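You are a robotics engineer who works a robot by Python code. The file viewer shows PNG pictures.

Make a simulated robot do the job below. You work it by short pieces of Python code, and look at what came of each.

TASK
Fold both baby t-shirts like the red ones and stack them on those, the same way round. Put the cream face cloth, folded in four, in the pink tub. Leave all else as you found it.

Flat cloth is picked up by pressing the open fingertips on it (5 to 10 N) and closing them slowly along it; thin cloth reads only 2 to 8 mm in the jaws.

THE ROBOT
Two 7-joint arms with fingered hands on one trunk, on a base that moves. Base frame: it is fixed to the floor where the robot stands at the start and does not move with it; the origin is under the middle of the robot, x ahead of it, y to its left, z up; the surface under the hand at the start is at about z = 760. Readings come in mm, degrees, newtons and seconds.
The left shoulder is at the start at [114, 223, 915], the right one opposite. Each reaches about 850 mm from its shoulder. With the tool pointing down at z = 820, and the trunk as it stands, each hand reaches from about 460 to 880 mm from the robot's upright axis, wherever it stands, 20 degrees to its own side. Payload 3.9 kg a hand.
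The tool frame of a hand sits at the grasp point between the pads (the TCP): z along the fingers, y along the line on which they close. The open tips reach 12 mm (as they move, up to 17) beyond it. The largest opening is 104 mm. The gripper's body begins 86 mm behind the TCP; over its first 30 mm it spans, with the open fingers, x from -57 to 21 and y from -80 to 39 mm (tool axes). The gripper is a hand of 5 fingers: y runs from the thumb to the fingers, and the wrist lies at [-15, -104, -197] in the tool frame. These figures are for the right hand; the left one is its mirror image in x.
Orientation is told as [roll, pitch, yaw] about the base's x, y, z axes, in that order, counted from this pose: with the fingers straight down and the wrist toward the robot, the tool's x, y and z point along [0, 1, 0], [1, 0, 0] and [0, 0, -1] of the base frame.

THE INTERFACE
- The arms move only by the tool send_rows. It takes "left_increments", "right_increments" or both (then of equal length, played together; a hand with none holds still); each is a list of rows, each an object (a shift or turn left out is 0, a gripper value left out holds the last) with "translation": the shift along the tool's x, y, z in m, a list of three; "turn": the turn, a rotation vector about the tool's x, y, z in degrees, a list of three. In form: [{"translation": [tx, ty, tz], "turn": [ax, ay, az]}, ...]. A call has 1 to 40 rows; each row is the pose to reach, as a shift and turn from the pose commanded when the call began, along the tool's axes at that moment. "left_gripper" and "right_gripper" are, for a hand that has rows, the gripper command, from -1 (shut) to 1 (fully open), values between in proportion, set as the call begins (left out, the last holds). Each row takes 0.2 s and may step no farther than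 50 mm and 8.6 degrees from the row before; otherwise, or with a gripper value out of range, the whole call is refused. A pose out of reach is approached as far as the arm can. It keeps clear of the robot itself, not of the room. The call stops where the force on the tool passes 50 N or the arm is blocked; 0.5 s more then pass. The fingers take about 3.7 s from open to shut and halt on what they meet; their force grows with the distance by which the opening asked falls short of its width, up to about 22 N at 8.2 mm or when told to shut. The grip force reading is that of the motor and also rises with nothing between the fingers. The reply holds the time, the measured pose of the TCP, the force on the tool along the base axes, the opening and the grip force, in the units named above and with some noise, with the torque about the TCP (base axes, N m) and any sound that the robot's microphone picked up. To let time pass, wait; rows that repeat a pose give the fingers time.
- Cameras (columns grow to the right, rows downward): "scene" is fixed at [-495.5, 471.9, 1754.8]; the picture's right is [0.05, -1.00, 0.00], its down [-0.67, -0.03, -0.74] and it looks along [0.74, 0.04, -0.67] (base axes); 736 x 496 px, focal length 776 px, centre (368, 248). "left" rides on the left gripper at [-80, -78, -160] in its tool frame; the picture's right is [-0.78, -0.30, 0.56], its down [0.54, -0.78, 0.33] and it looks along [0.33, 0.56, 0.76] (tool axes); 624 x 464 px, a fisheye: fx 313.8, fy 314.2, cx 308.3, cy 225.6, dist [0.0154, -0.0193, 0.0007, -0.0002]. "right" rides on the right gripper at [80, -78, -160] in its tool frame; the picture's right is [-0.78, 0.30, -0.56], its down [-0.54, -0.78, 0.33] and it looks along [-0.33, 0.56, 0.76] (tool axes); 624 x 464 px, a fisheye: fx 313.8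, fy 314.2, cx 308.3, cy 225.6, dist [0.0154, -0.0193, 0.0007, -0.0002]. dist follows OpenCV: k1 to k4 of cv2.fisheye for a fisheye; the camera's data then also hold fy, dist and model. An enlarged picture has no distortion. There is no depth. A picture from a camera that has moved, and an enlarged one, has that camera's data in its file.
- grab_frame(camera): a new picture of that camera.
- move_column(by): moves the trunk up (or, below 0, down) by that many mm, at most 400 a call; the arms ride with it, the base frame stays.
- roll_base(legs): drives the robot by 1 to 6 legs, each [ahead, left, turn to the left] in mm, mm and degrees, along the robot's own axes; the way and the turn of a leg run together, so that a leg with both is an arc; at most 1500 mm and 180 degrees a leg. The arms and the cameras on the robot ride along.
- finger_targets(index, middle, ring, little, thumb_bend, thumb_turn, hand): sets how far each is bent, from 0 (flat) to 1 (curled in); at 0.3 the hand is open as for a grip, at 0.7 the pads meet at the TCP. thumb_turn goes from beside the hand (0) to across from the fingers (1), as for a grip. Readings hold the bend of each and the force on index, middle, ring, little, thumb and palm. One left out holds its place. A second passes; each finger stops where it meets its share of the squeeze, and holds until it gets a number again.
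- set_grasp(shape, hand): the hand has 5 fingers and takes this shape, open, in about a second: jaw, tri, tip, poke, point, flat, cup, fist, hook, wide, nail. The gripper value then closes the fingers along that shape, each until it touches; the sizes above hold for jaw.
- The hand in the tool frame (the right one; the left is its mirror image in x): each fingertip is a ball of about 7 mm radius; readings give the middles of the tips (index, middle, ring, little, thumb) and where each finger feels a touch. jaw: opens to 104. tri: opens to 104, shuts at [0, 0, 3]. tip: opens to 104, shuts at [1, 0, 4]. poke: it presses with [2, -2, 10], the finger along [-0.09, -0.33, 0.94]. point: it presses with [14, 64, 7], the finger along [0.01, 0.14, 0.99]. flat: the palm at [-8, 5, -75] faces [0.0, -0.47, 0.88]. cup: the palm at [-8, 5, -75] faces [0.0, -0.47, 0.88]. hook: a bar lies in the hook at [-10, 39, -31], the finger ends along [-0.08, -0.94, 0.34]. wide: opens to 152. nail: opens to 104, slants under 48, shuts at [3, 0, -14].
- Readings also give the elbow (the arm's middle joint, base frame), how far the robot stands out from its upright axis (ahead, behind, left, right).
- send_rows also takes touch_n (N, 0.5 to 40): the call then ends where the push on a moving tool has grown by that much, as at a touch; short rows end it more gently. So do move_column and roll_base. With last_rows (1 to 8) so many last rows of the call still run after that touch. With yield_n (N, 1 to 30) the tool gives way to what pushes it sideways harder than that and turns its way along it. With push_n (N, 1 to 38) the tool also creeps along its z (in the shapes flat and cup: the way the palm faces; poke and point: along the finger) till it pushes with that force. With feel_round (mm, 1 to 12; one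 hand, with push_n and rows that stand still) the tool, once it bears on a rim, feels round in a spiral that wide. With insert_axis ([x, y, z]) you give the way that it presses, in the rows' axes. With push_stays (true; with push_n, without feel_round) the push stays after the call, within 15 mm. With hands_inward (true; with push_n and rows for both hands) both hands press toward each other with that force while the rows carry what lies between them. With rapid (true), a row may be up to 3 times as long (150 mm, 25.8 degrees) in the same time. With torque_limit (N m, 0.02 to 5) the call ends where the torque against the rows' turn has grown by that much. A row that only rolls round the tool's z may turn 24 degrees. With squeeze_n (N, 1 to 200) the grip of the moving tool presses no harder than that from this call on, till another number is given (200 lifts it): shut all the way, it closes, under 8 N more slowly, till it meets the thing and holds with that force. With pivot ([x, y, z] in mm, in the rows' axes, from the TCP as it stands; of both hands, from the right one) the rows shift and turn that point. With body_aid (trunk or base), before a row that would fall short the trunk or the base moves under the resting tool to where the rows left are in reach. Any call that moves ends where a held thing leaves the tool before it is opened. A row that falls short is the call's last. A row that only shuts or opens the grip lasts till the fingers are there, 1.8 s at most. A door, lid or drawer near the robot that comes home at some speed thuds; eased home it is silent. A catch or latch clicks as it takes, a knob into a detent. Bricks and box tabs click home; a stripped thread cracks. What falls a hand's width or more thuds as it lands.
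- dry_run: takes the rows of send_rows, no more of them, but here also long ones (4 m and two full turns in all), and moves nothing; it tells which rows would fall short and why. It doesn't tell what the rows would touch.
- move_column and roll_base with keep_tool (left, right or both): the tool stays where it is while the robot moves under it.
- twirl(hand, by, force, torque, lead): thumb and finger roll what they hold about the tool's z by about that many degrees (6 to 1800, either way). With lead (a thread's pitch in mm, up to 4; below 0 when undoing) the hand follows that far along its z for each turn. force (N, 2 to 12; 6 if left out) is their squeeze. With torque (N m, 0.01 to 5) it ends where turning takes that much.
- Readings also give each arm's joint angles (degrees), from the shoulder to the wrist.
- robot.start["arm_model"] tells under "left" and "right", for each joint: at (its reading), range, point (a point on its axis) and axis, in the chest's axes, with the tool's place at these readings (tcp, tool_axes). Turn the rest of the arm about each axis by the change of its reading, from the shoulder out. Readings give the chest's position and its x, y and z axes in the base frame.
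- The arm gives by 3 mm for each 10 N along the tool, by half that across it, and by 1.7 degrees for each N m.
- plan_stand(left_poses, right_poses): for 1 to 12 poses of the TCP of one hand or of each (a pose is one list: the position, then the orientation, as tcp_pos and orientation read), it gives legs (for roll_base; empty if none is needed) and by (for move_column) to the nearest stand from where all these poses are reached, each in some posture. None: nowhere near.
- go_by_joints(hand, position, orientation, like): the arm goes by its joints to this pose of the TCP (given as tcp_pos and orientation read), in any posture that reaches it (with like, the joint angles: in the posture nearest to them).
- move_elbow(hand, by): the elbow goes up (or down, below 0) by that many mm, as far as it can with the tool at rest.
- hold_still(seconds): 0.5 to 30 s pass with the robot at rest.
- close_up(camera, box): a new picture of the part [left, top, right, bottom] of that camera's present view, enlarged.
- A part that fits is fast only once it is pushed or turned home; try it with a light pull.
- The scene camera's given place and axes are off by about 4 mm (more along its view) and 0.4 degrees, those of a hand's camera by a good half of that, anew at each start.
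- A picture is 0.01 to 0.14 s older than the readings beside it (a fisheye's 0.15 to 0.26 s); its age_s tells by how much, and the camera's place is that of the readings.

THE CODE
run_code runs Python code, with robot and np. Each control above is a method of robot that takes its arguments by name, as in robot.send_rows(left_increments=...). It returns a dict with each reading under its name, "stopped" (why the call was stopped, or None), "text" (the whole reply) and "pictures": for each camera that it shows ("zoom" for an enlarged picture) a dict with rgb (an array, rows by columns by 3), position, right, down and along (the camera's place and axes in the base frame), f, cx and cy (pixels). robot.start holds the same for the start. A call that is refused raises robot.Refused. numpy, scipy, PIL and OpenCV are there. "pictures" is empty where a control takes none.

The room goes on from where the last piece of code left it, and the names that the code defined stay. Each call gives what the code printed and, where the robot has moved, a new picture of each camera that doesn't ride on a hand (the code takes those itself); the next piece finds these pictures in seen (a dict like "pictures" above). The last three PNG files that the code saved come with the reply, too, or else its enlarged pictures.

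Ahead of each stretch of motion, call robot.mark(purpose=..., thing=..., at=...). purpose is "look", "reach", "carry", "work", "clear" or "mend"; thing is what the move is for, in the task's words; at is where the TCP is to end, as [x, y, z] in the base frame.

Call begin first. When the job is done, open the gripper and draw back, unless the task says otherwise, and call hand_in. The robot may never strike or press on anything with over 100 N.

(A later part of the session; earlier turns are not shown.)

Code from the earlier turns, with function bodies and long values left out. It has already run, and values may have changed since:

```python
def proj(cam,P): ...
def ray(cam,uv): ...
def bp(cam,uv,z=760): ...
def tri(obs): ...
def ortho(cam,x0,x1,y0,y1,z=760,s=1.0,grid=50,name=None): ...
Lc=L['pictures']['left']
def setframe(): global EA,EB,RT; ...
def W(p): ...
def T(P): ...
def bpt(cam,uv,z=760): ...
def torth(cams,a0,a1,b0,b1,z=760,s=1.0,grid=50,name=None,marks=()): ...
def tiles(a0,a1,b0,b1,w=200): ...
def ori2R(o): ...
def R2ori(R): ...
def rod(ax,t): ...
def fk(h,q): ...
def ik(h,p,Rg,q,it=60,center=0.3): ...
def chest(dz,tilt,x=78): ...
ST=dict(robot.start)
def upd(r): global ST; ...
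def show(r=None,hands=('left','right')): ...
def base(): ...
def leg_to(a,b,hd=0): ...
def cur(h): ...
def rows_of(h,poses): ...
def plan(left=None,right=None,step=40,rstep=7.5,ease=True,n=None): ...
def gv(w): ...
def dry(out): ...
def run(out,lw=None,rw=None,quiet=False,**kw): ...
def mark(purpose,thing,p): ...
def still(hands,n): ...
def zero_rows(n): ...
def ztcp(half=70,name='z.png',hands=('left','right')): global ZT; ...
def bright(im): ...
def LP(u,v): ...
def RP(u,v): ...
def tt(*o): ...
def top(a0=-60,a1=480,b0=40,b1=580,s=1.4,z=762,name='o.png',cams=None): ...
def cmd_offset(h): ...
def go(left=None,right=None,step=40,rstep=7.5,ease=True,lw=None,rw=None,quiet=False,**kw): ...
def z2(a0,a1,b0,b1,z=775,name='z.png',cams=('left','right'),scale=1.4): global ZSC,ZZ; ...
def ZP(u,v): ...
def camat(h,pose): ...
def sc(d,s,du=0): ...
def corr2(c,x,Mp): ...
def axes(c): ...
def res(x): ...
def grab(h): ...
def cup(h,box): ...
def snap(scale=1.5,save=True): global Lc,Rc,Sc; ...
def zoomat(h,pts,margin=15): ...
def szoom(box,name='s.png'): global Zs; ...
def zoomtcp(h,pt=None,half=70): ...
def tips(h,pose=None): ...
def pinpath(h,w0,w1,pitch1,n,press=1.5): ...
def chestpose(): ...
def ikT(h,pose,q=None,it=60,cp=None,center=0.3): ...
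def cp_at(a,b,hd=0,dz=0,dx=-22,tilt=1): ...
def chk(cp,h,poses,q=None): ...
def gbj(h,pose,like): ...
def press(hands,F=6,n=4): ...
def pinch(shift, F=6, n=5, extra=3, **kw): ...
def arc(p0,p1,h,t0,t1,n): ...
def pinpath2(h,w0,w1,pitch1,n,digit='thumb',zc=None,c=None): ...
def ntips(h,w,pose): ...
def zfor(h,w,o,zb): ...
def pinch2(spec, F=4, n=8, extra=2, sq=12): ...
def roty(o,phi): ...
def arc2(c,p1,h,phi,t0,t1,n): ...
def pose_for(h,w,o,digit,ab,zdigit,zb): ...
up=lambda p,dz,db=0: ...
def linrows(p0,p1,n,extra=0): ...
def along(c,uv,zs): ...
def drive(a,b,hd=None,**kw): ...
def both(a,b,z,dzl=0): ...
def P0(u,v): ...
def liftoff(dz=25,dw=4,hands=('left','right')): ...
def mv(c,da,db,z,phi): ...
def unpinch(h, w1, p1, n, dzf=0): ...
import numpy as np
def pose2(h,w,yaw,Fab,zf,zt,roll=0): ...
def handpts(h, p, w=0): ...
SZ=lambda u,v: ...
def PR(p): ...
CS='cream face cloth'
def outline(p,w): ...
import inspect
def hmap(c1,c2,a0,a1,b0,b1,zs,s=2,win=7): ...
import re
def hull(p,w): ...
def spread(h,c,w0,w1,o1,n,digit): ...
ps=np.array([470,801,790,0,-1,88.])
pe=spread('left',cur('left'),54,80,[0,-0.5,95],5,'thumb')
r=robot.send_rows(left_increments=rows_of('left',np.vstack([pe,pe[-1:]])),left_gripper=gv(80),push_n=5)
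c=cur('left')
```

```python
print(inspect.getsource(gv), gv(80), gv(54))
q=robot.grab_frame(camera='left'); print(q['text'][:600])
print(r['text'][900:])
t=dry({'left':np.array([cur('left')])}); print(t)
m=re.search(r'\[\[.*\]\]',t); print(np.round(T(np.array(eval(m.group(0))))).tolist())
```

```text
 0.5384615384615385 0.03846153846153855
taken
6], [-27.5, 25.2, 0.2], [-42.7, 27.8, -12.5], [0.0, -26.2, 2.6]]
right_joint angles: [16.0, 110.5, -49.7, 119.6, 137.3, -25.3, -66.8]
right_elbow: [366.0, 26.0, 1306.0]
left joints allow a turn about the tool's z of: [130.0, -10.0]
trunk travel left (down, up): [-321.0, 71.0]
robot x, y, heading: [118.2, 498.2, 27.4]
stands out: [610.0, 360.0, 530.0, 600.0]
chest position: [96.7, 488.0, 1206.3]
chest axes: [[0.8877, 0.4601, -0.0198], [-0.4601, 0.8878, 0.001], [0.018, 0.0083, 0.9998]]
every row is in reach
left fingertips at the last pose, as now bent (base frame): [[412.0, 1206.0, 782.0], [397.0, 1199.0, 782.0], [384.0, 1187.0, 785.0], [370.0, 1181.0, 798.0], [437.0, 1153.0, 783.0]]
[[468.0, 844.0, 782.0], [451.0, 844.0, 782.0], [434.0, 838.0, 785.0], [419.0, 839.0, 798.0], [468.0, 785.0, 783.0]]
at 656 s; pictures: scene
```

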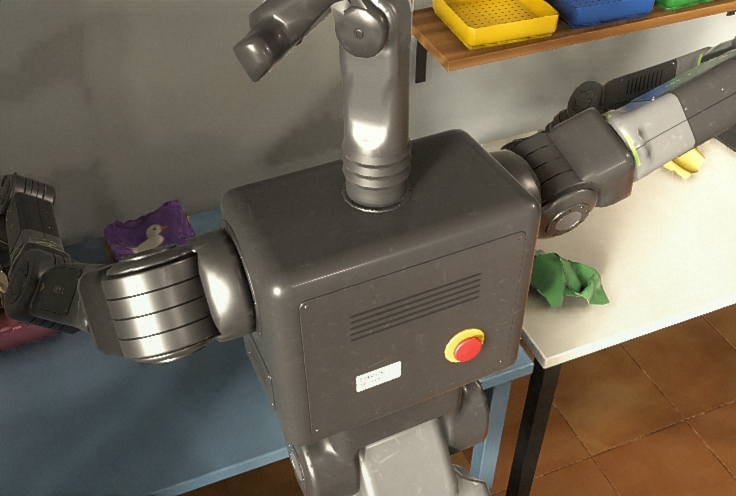

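```python
c=cur('left')
poses=np.array([up(c,d) for d in (0.8,1.5,2,2,2,2,2)])
r=robot.send_rows(left_increments=rows_of('left',poses),left_gripper=gv(92),squeeze_n=200); show(r,('left',))
c=cur('left'); print(ST['left_fingertips'],np.round(c[:3]+np.array(ST['left_fingertips'])@ori2R(c[3:]).T,1).tolist())
snap(save=False); top(390,600,700,900,s=4,z=780,cams=(Lc,))
z2(420,550,725,880,z=785,name='z3.png',cams=('left',),scale=1.4)
```

```text
t 658.2 stopped None
left tab [464.5 812.3 787.4] ori [-0.1 -0.6 94.8] F [-0.2, -0.5, 2.1] w 92.5 gf 0.2 ff [0.0, 0.0, 0.1, 0.0, 0.0, 0.1] q [54, 23, -34, 36, 3, -85, 96]
[[-6.0, 53.1, 3.2], [10.4, 53.2, 4.0], [28.8, 53.1, 1.1], [42.0, 48.8, -15.5], [-0.8, -53.8, 2.4]] [[466.0, 865.7, 784.8], [449.7, 864.4, 783.9], [431.3, 862.8, 786.8], [418.5, 857.2, 803.3], [469.8, 758.8, 784.4]]
at 658 s; pictures: scene, o.png, z3.png
```

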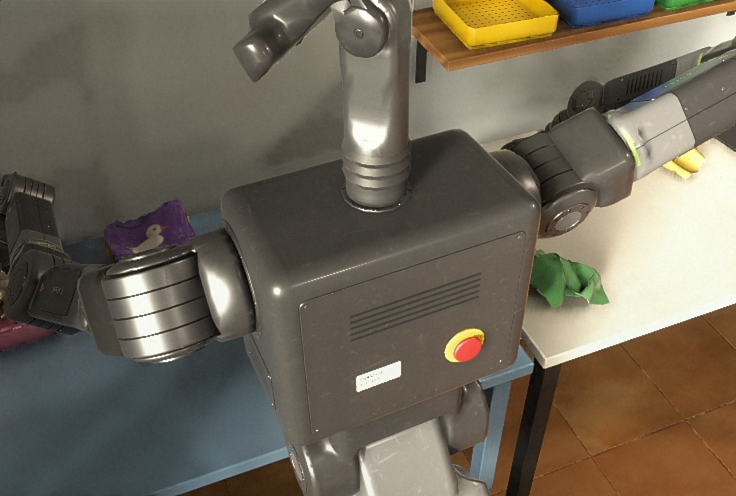

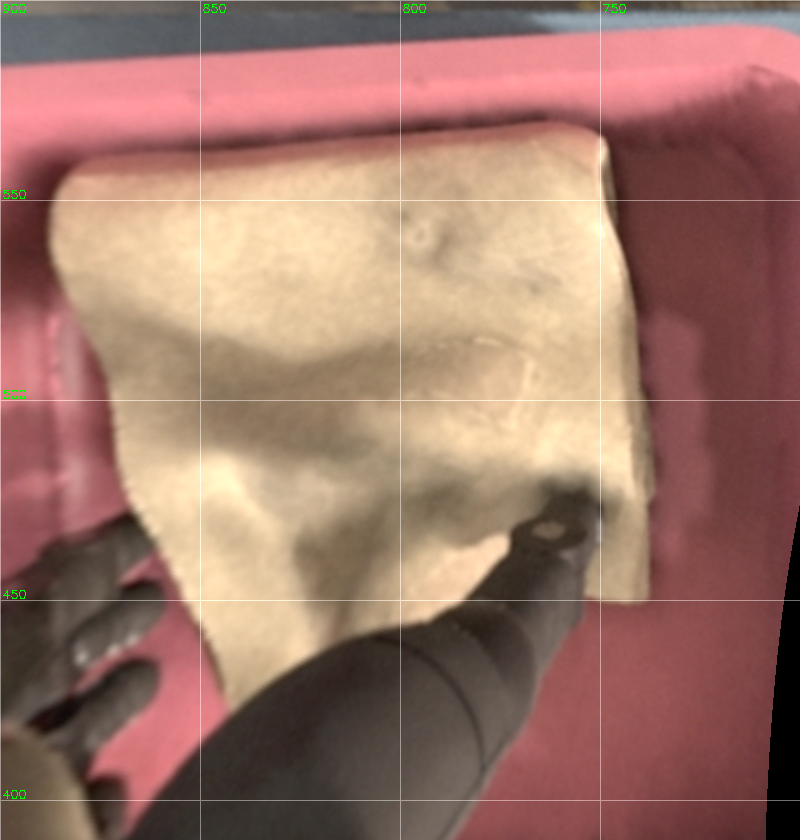

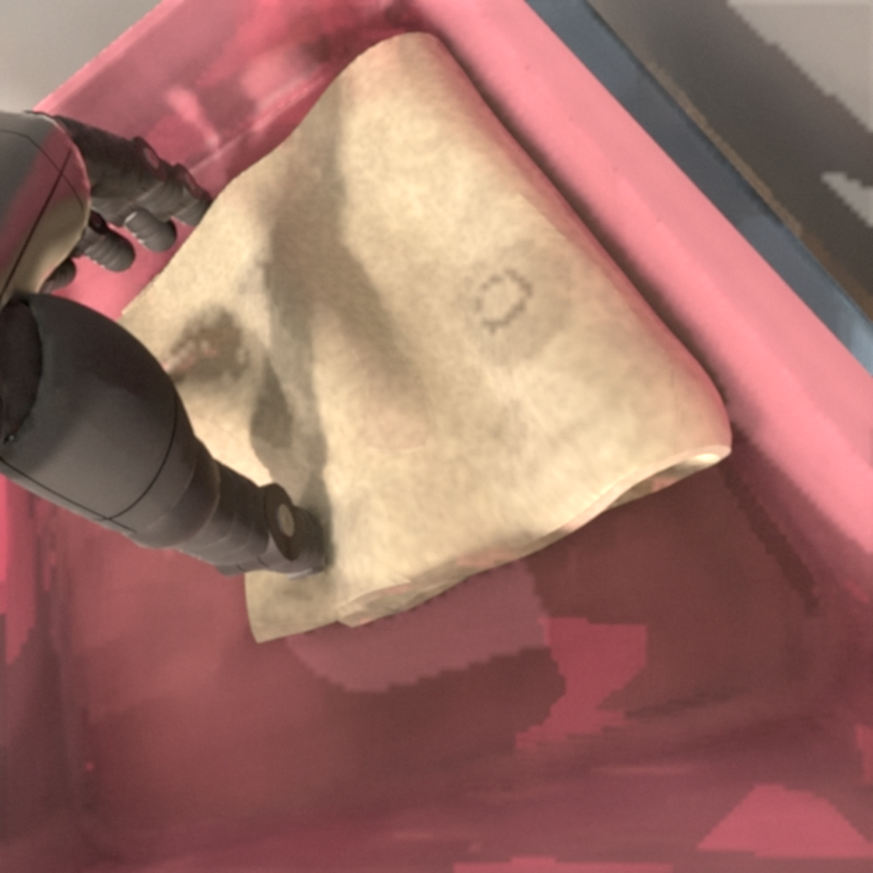

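```python
c=cur('left')
p2=np.array([468,810,868,0,0,8.])
mark('mend',CS,p2)
r=go(left=[up(c,22),[466,811,850,0,0,70],p2],step=25,rstep=8)
z2(415,560,720,885,z=780,name='z3.png',cams=('left',),scale=1.7)
snap(save=False); top(390,600,700,900,s=4,z=782,cams=(Lc,))
szoom([0,240,75,330],name='s.png')
```

```text
t 662.6 stopped None
left tab [468.3 810.3 867.8] ori [-0.1  0.1  7.9] F [-0.5, -0.3, 0.8] w 93.6 gf 0.1 ff [0.1, 0.1, 0.0, 0.1, 0.0, 0.0] q [43, 49, -32, 69, 51, -58, 10]
at 663 s; pictures: scene, z3.png, o.png, s.png
```

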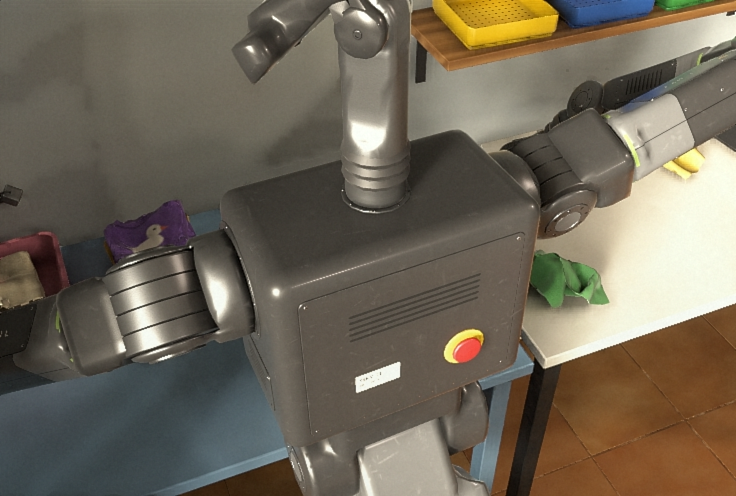

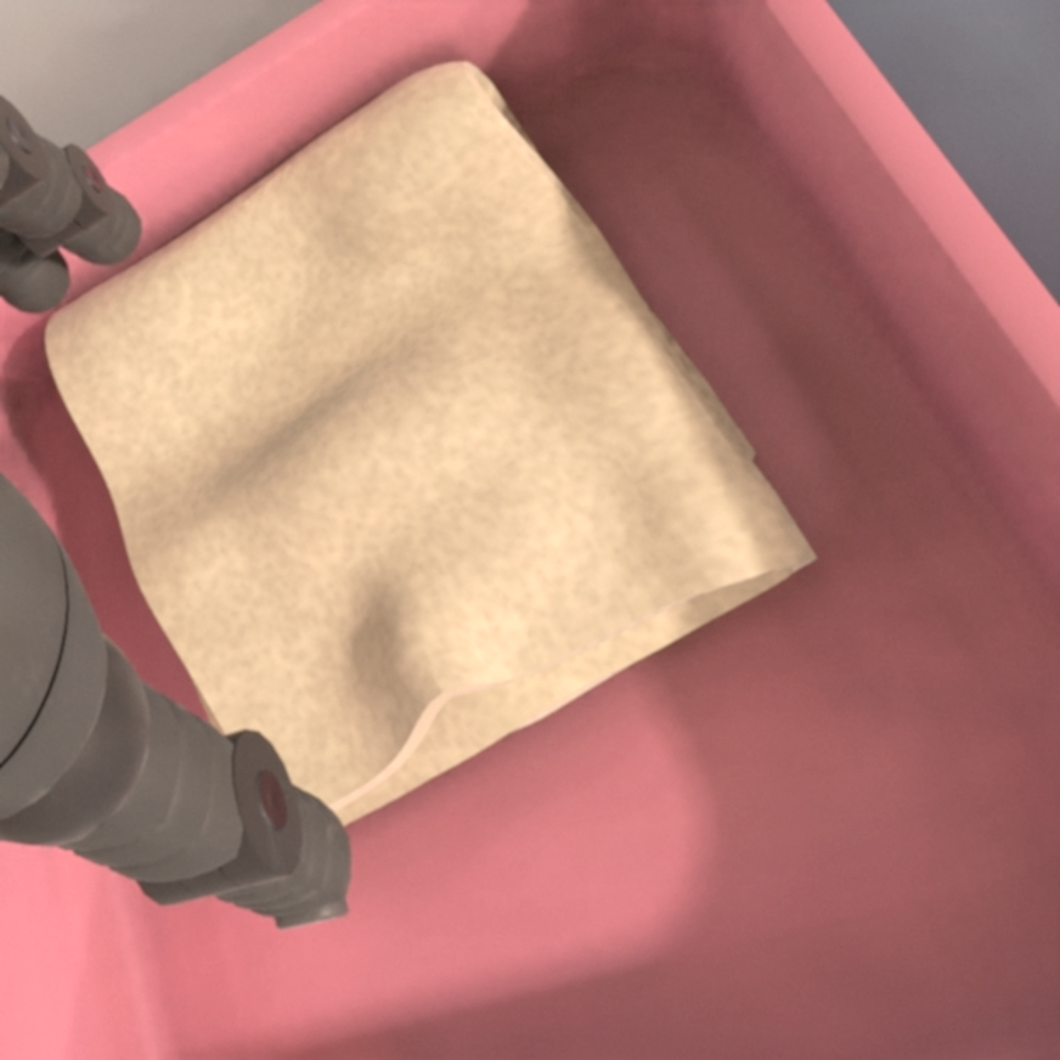

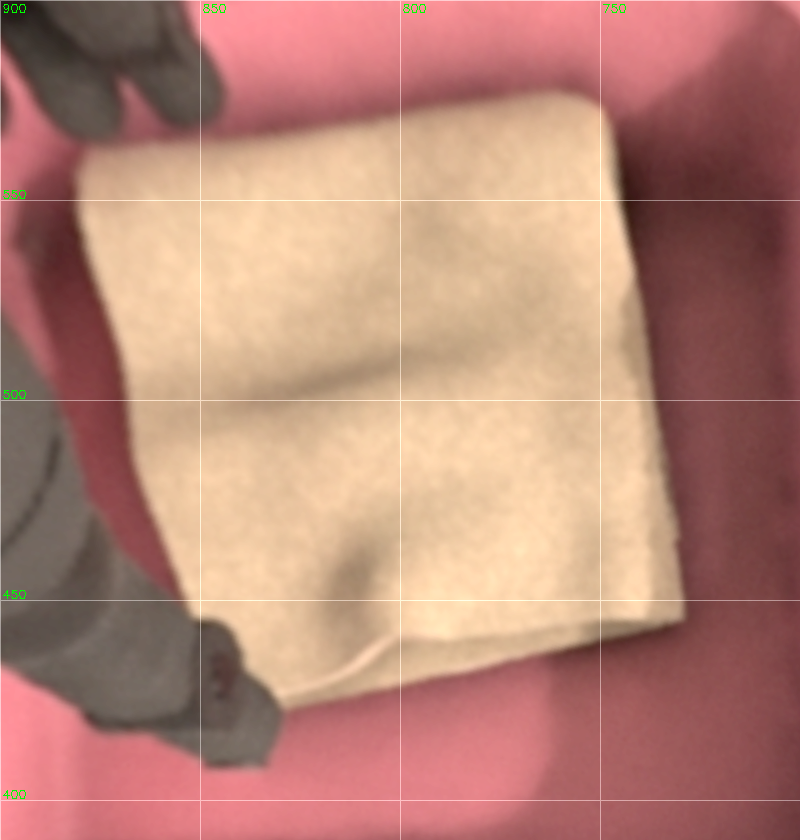

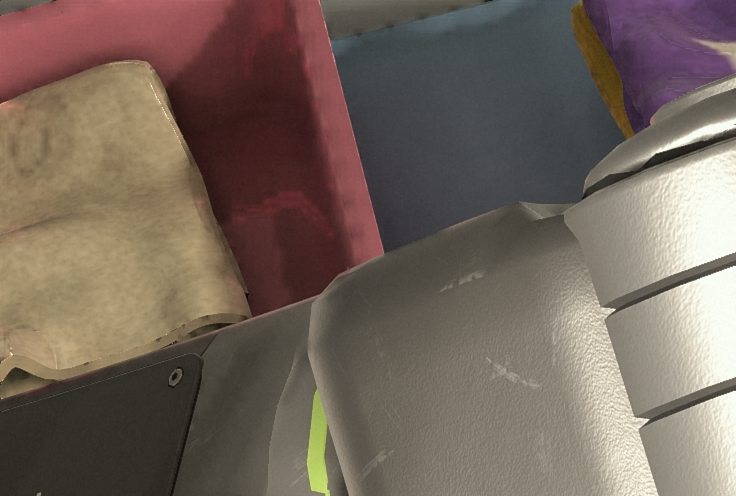

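```python
pd=pose_for('left',42,[0,-2,6],'fingers',(502,808),'fingers',779)
print(np.round(pd,1),np.round(ntips('left',42,pd)).tolist())
mark('mend',CS,pd+np.array([-27,-3,0,0,0,0]))
r=go(left=[up(pd,35),up(pd,8)],step=11,lw=42,quiet=True)
r=run({'left':linrows(cur('left'),pd,2)},touch_n=4,quiet=True)
r=press(['left'],F=4.5,n=2); show(r,('left',))
c=cur('left')
r=go(left=[c+np.array([-27,-3,0,0,0,-2])],step=7)
z2(385,560,715,885,z=780,name='z3.png',cams=('left',),scale=1.5)
szoom([0,240,75,330],name='s.png')
```

```text
[474.3 802.6 789.    0.   -2.    6. ] [[503.0, 800.0, 786.0], [501.0, 816.0, 786.0], [500.0, 833.0, 790.0], [499.0, 848.0, 802.0], [446.0, 800.0, 785.0]]
t 667.6 stopped None
left tab [475.1 802.  788.5] ori [ 0.2 -2.   6.3] F [-1.0, 0.3, 3.7] w 40.0 gf 0.1 ff [0.0, 0.0, 0.0, 0.0, 0.0, 0.0] q [39, 43, -33, 60, 49, -46, 5]
t 669.1 stopped None
left tab [447.9 798.2 788.1] ori [-0.2 -2.4  4.2] F [0.6, 0.1, 3.4] w 42.8 gf 0.0 ff [0.1, 0.0, 0.1, 0.0, 0.0, 0.0] q [33, 48, -31, 68, 51, -45, 6]
at 669 s; pictures: scene, z3.png, s.png
```

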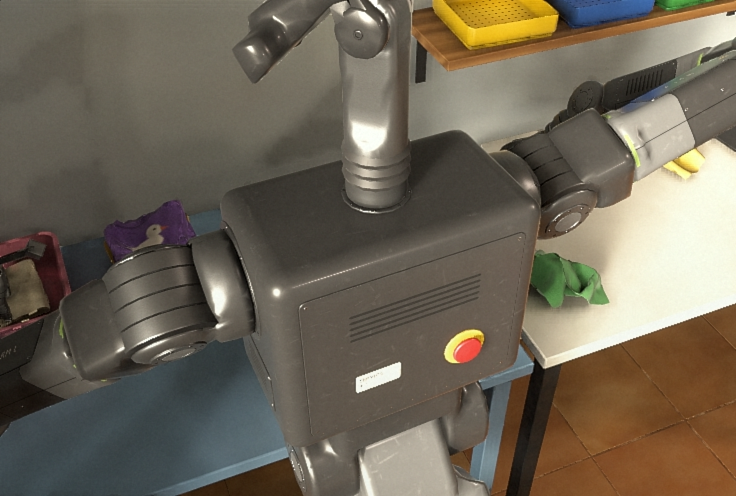

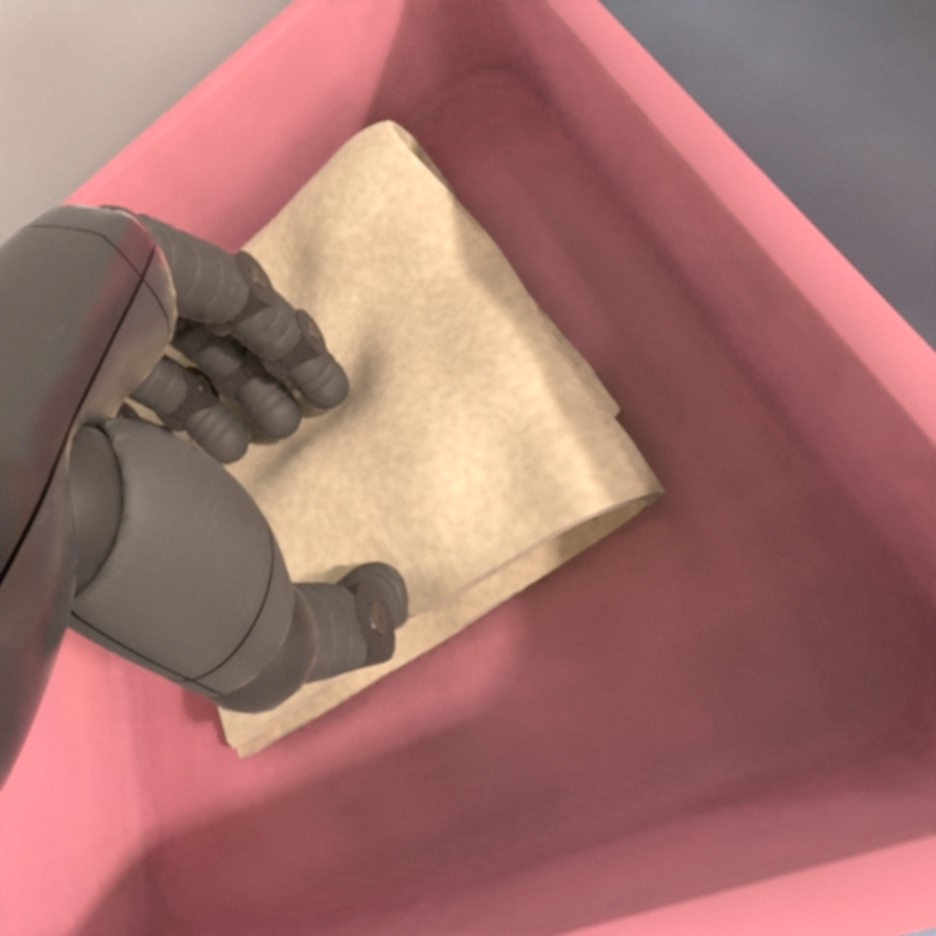

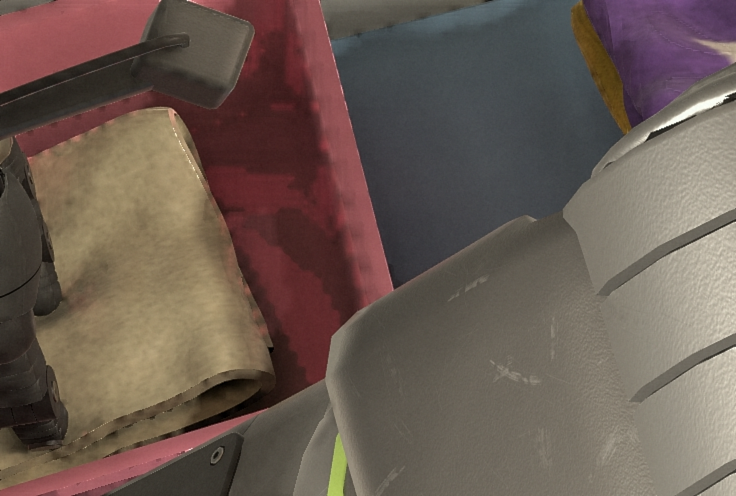

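```python
c=cur('left'); pe_=[300,800,960,0,0,5]
mark('clear',CS,pe_)
r=go(left=[up(c,25),[440,799,870,0,-1,4],[385,800,935,0,0,5],pe_],step=30,lw=48)
z2(370,560,705,890,z=780,name='z3.png',cams=('left',),scale=1.6)
snap(save=False); top(320,610,420,920,s=2.4,z=778,cams=(Lc,))
szoom([0,170,240,340],name='s.png')
```

```text
t 671.8 stopped None
left tab [300.4 800.8 960.2] ori [-0.  -0.1  4.5] F [-0.4, 0.0, 0.7] w 47.5 gf 0.0 ff [0.0, 0.1, 0.0, 0.0, 0.0, 0.0] q [11, 95, -23, 112, 71, -43, 32]
at 672 s; pictures: scene, z3.png, o.png, s.png
```

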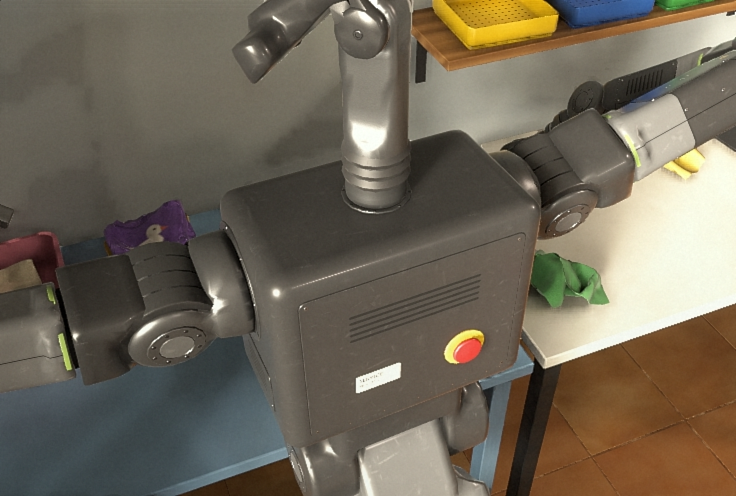

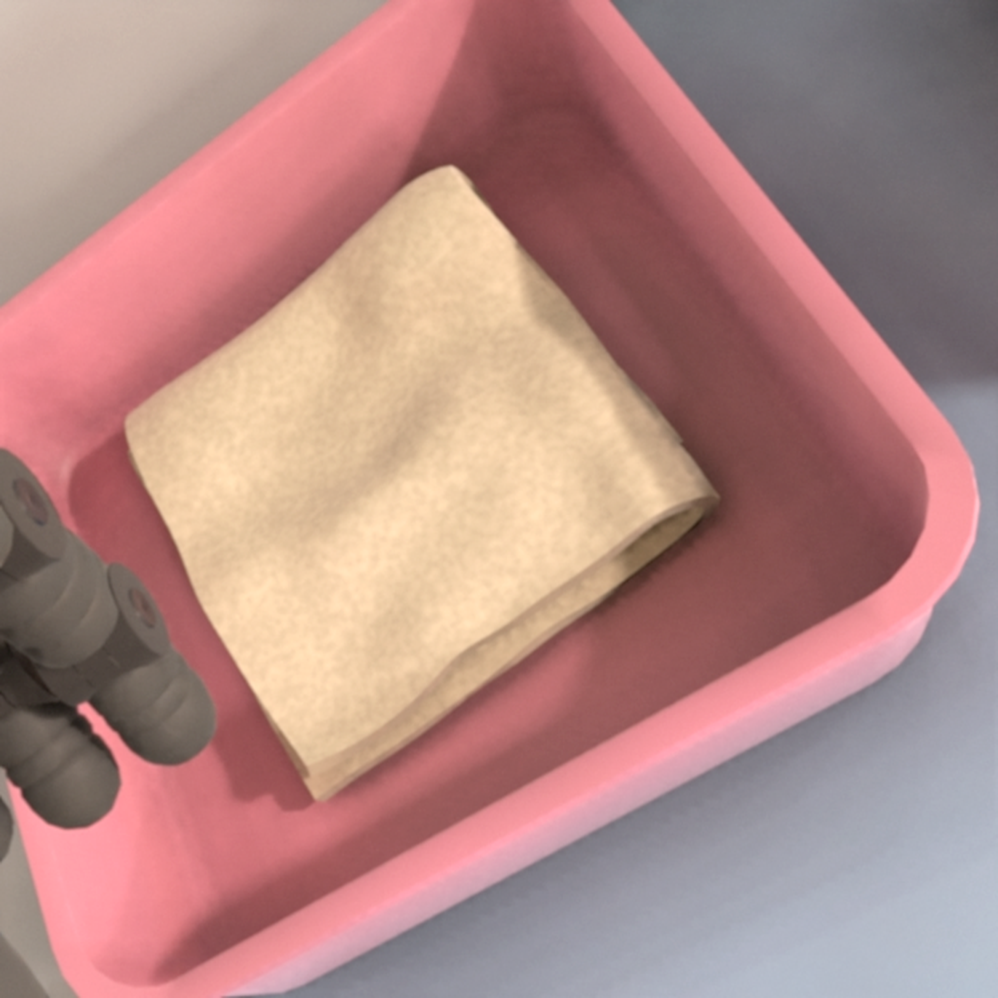

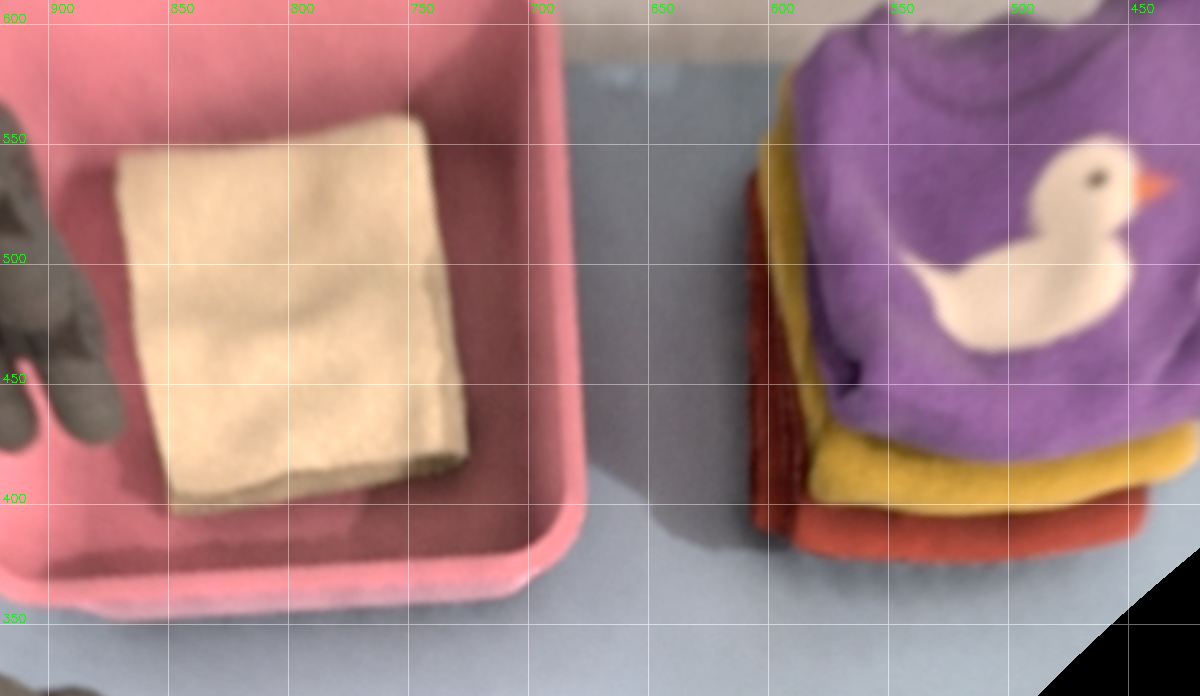

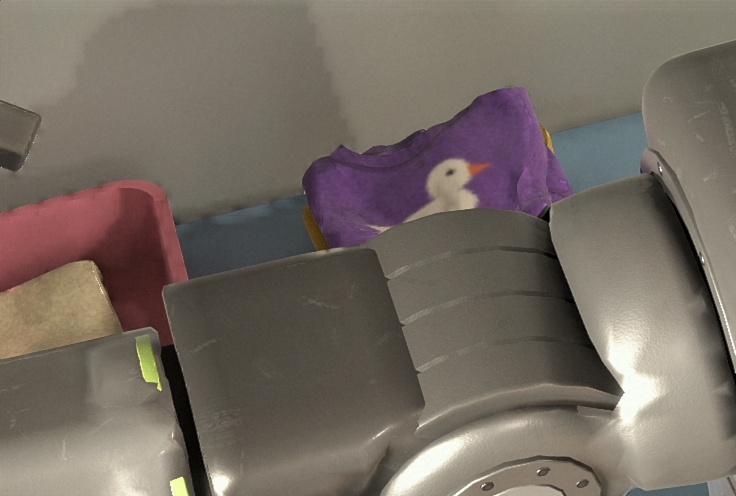

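```python
z2(360,570,440,620,z=820,name='z3.png',cams=('left',),scale=1.4)
szoom([0,190,130,345],name='s.png')
snap(save=False); top(320,610,660,930,s=3,z=830,cams=(Lc,))
print(cur('left'),cur('right'),ST['left_grip_width'],ST['right_grip_width'])
```

```text
[ 3.00434758e+02  8.00820352e+02  9.60200000e+02 -3.97569335e-16
 -1.00000000e-01  4.50000000e+00] [ 2.19180827e+02 -5.88854400e+01  9.21000000e+02 -1.00000000e-01
  1.00000000e-01  5.01000000e+01] 47.5 35.3
at 672 s; pictures: z3.png, s.png, o.png
```

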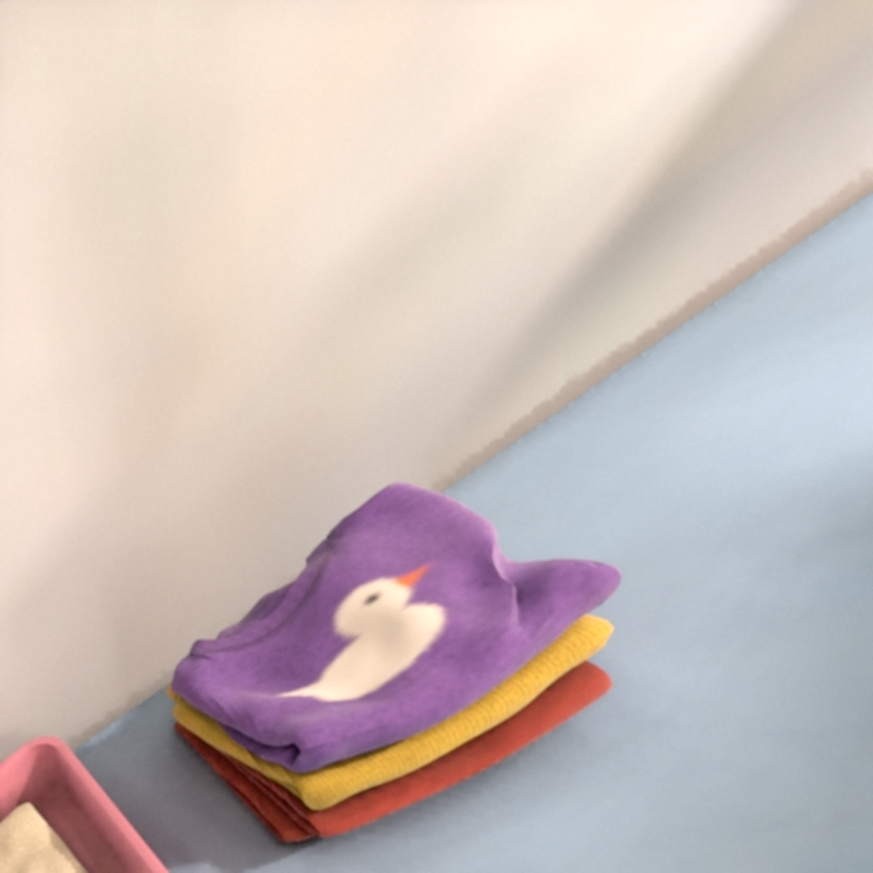

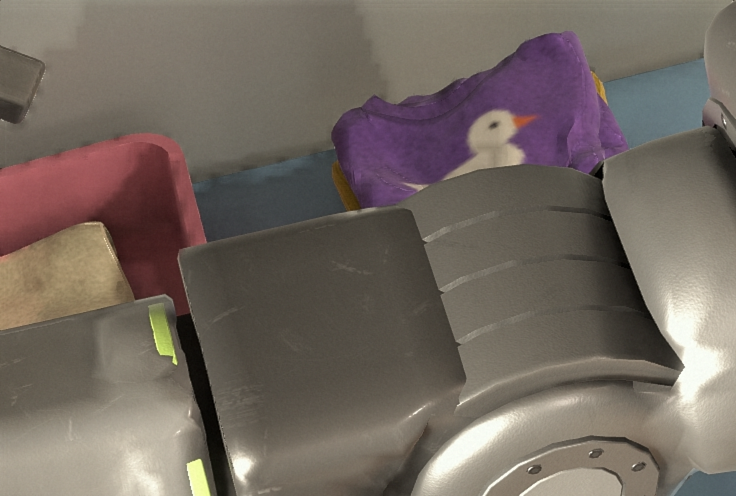

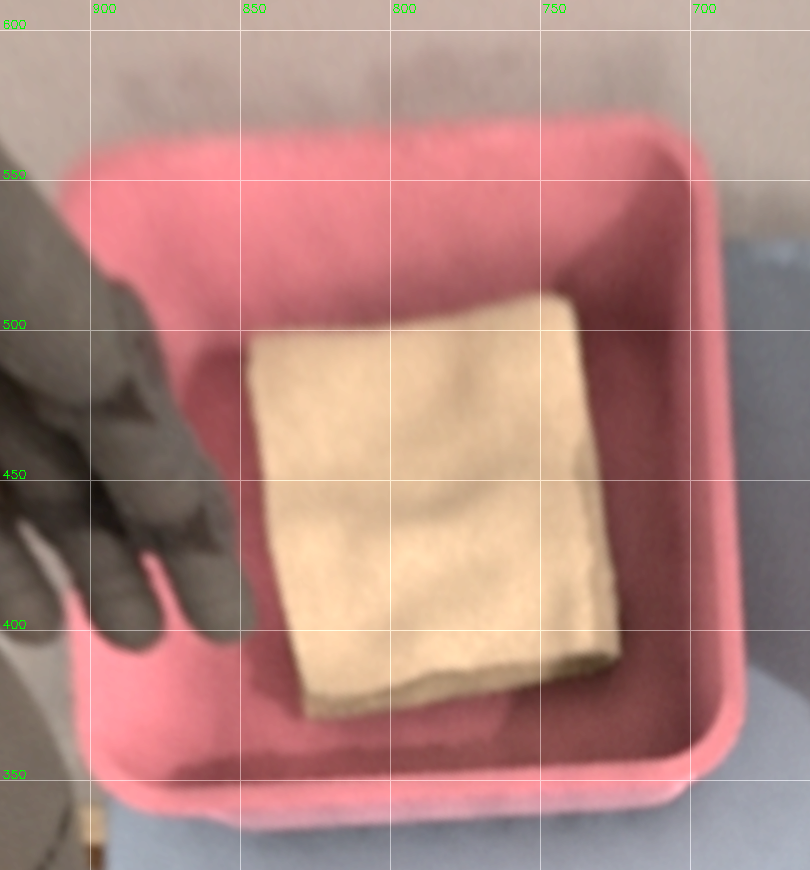

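Request:
hand_in()

```text
Handed in.
```

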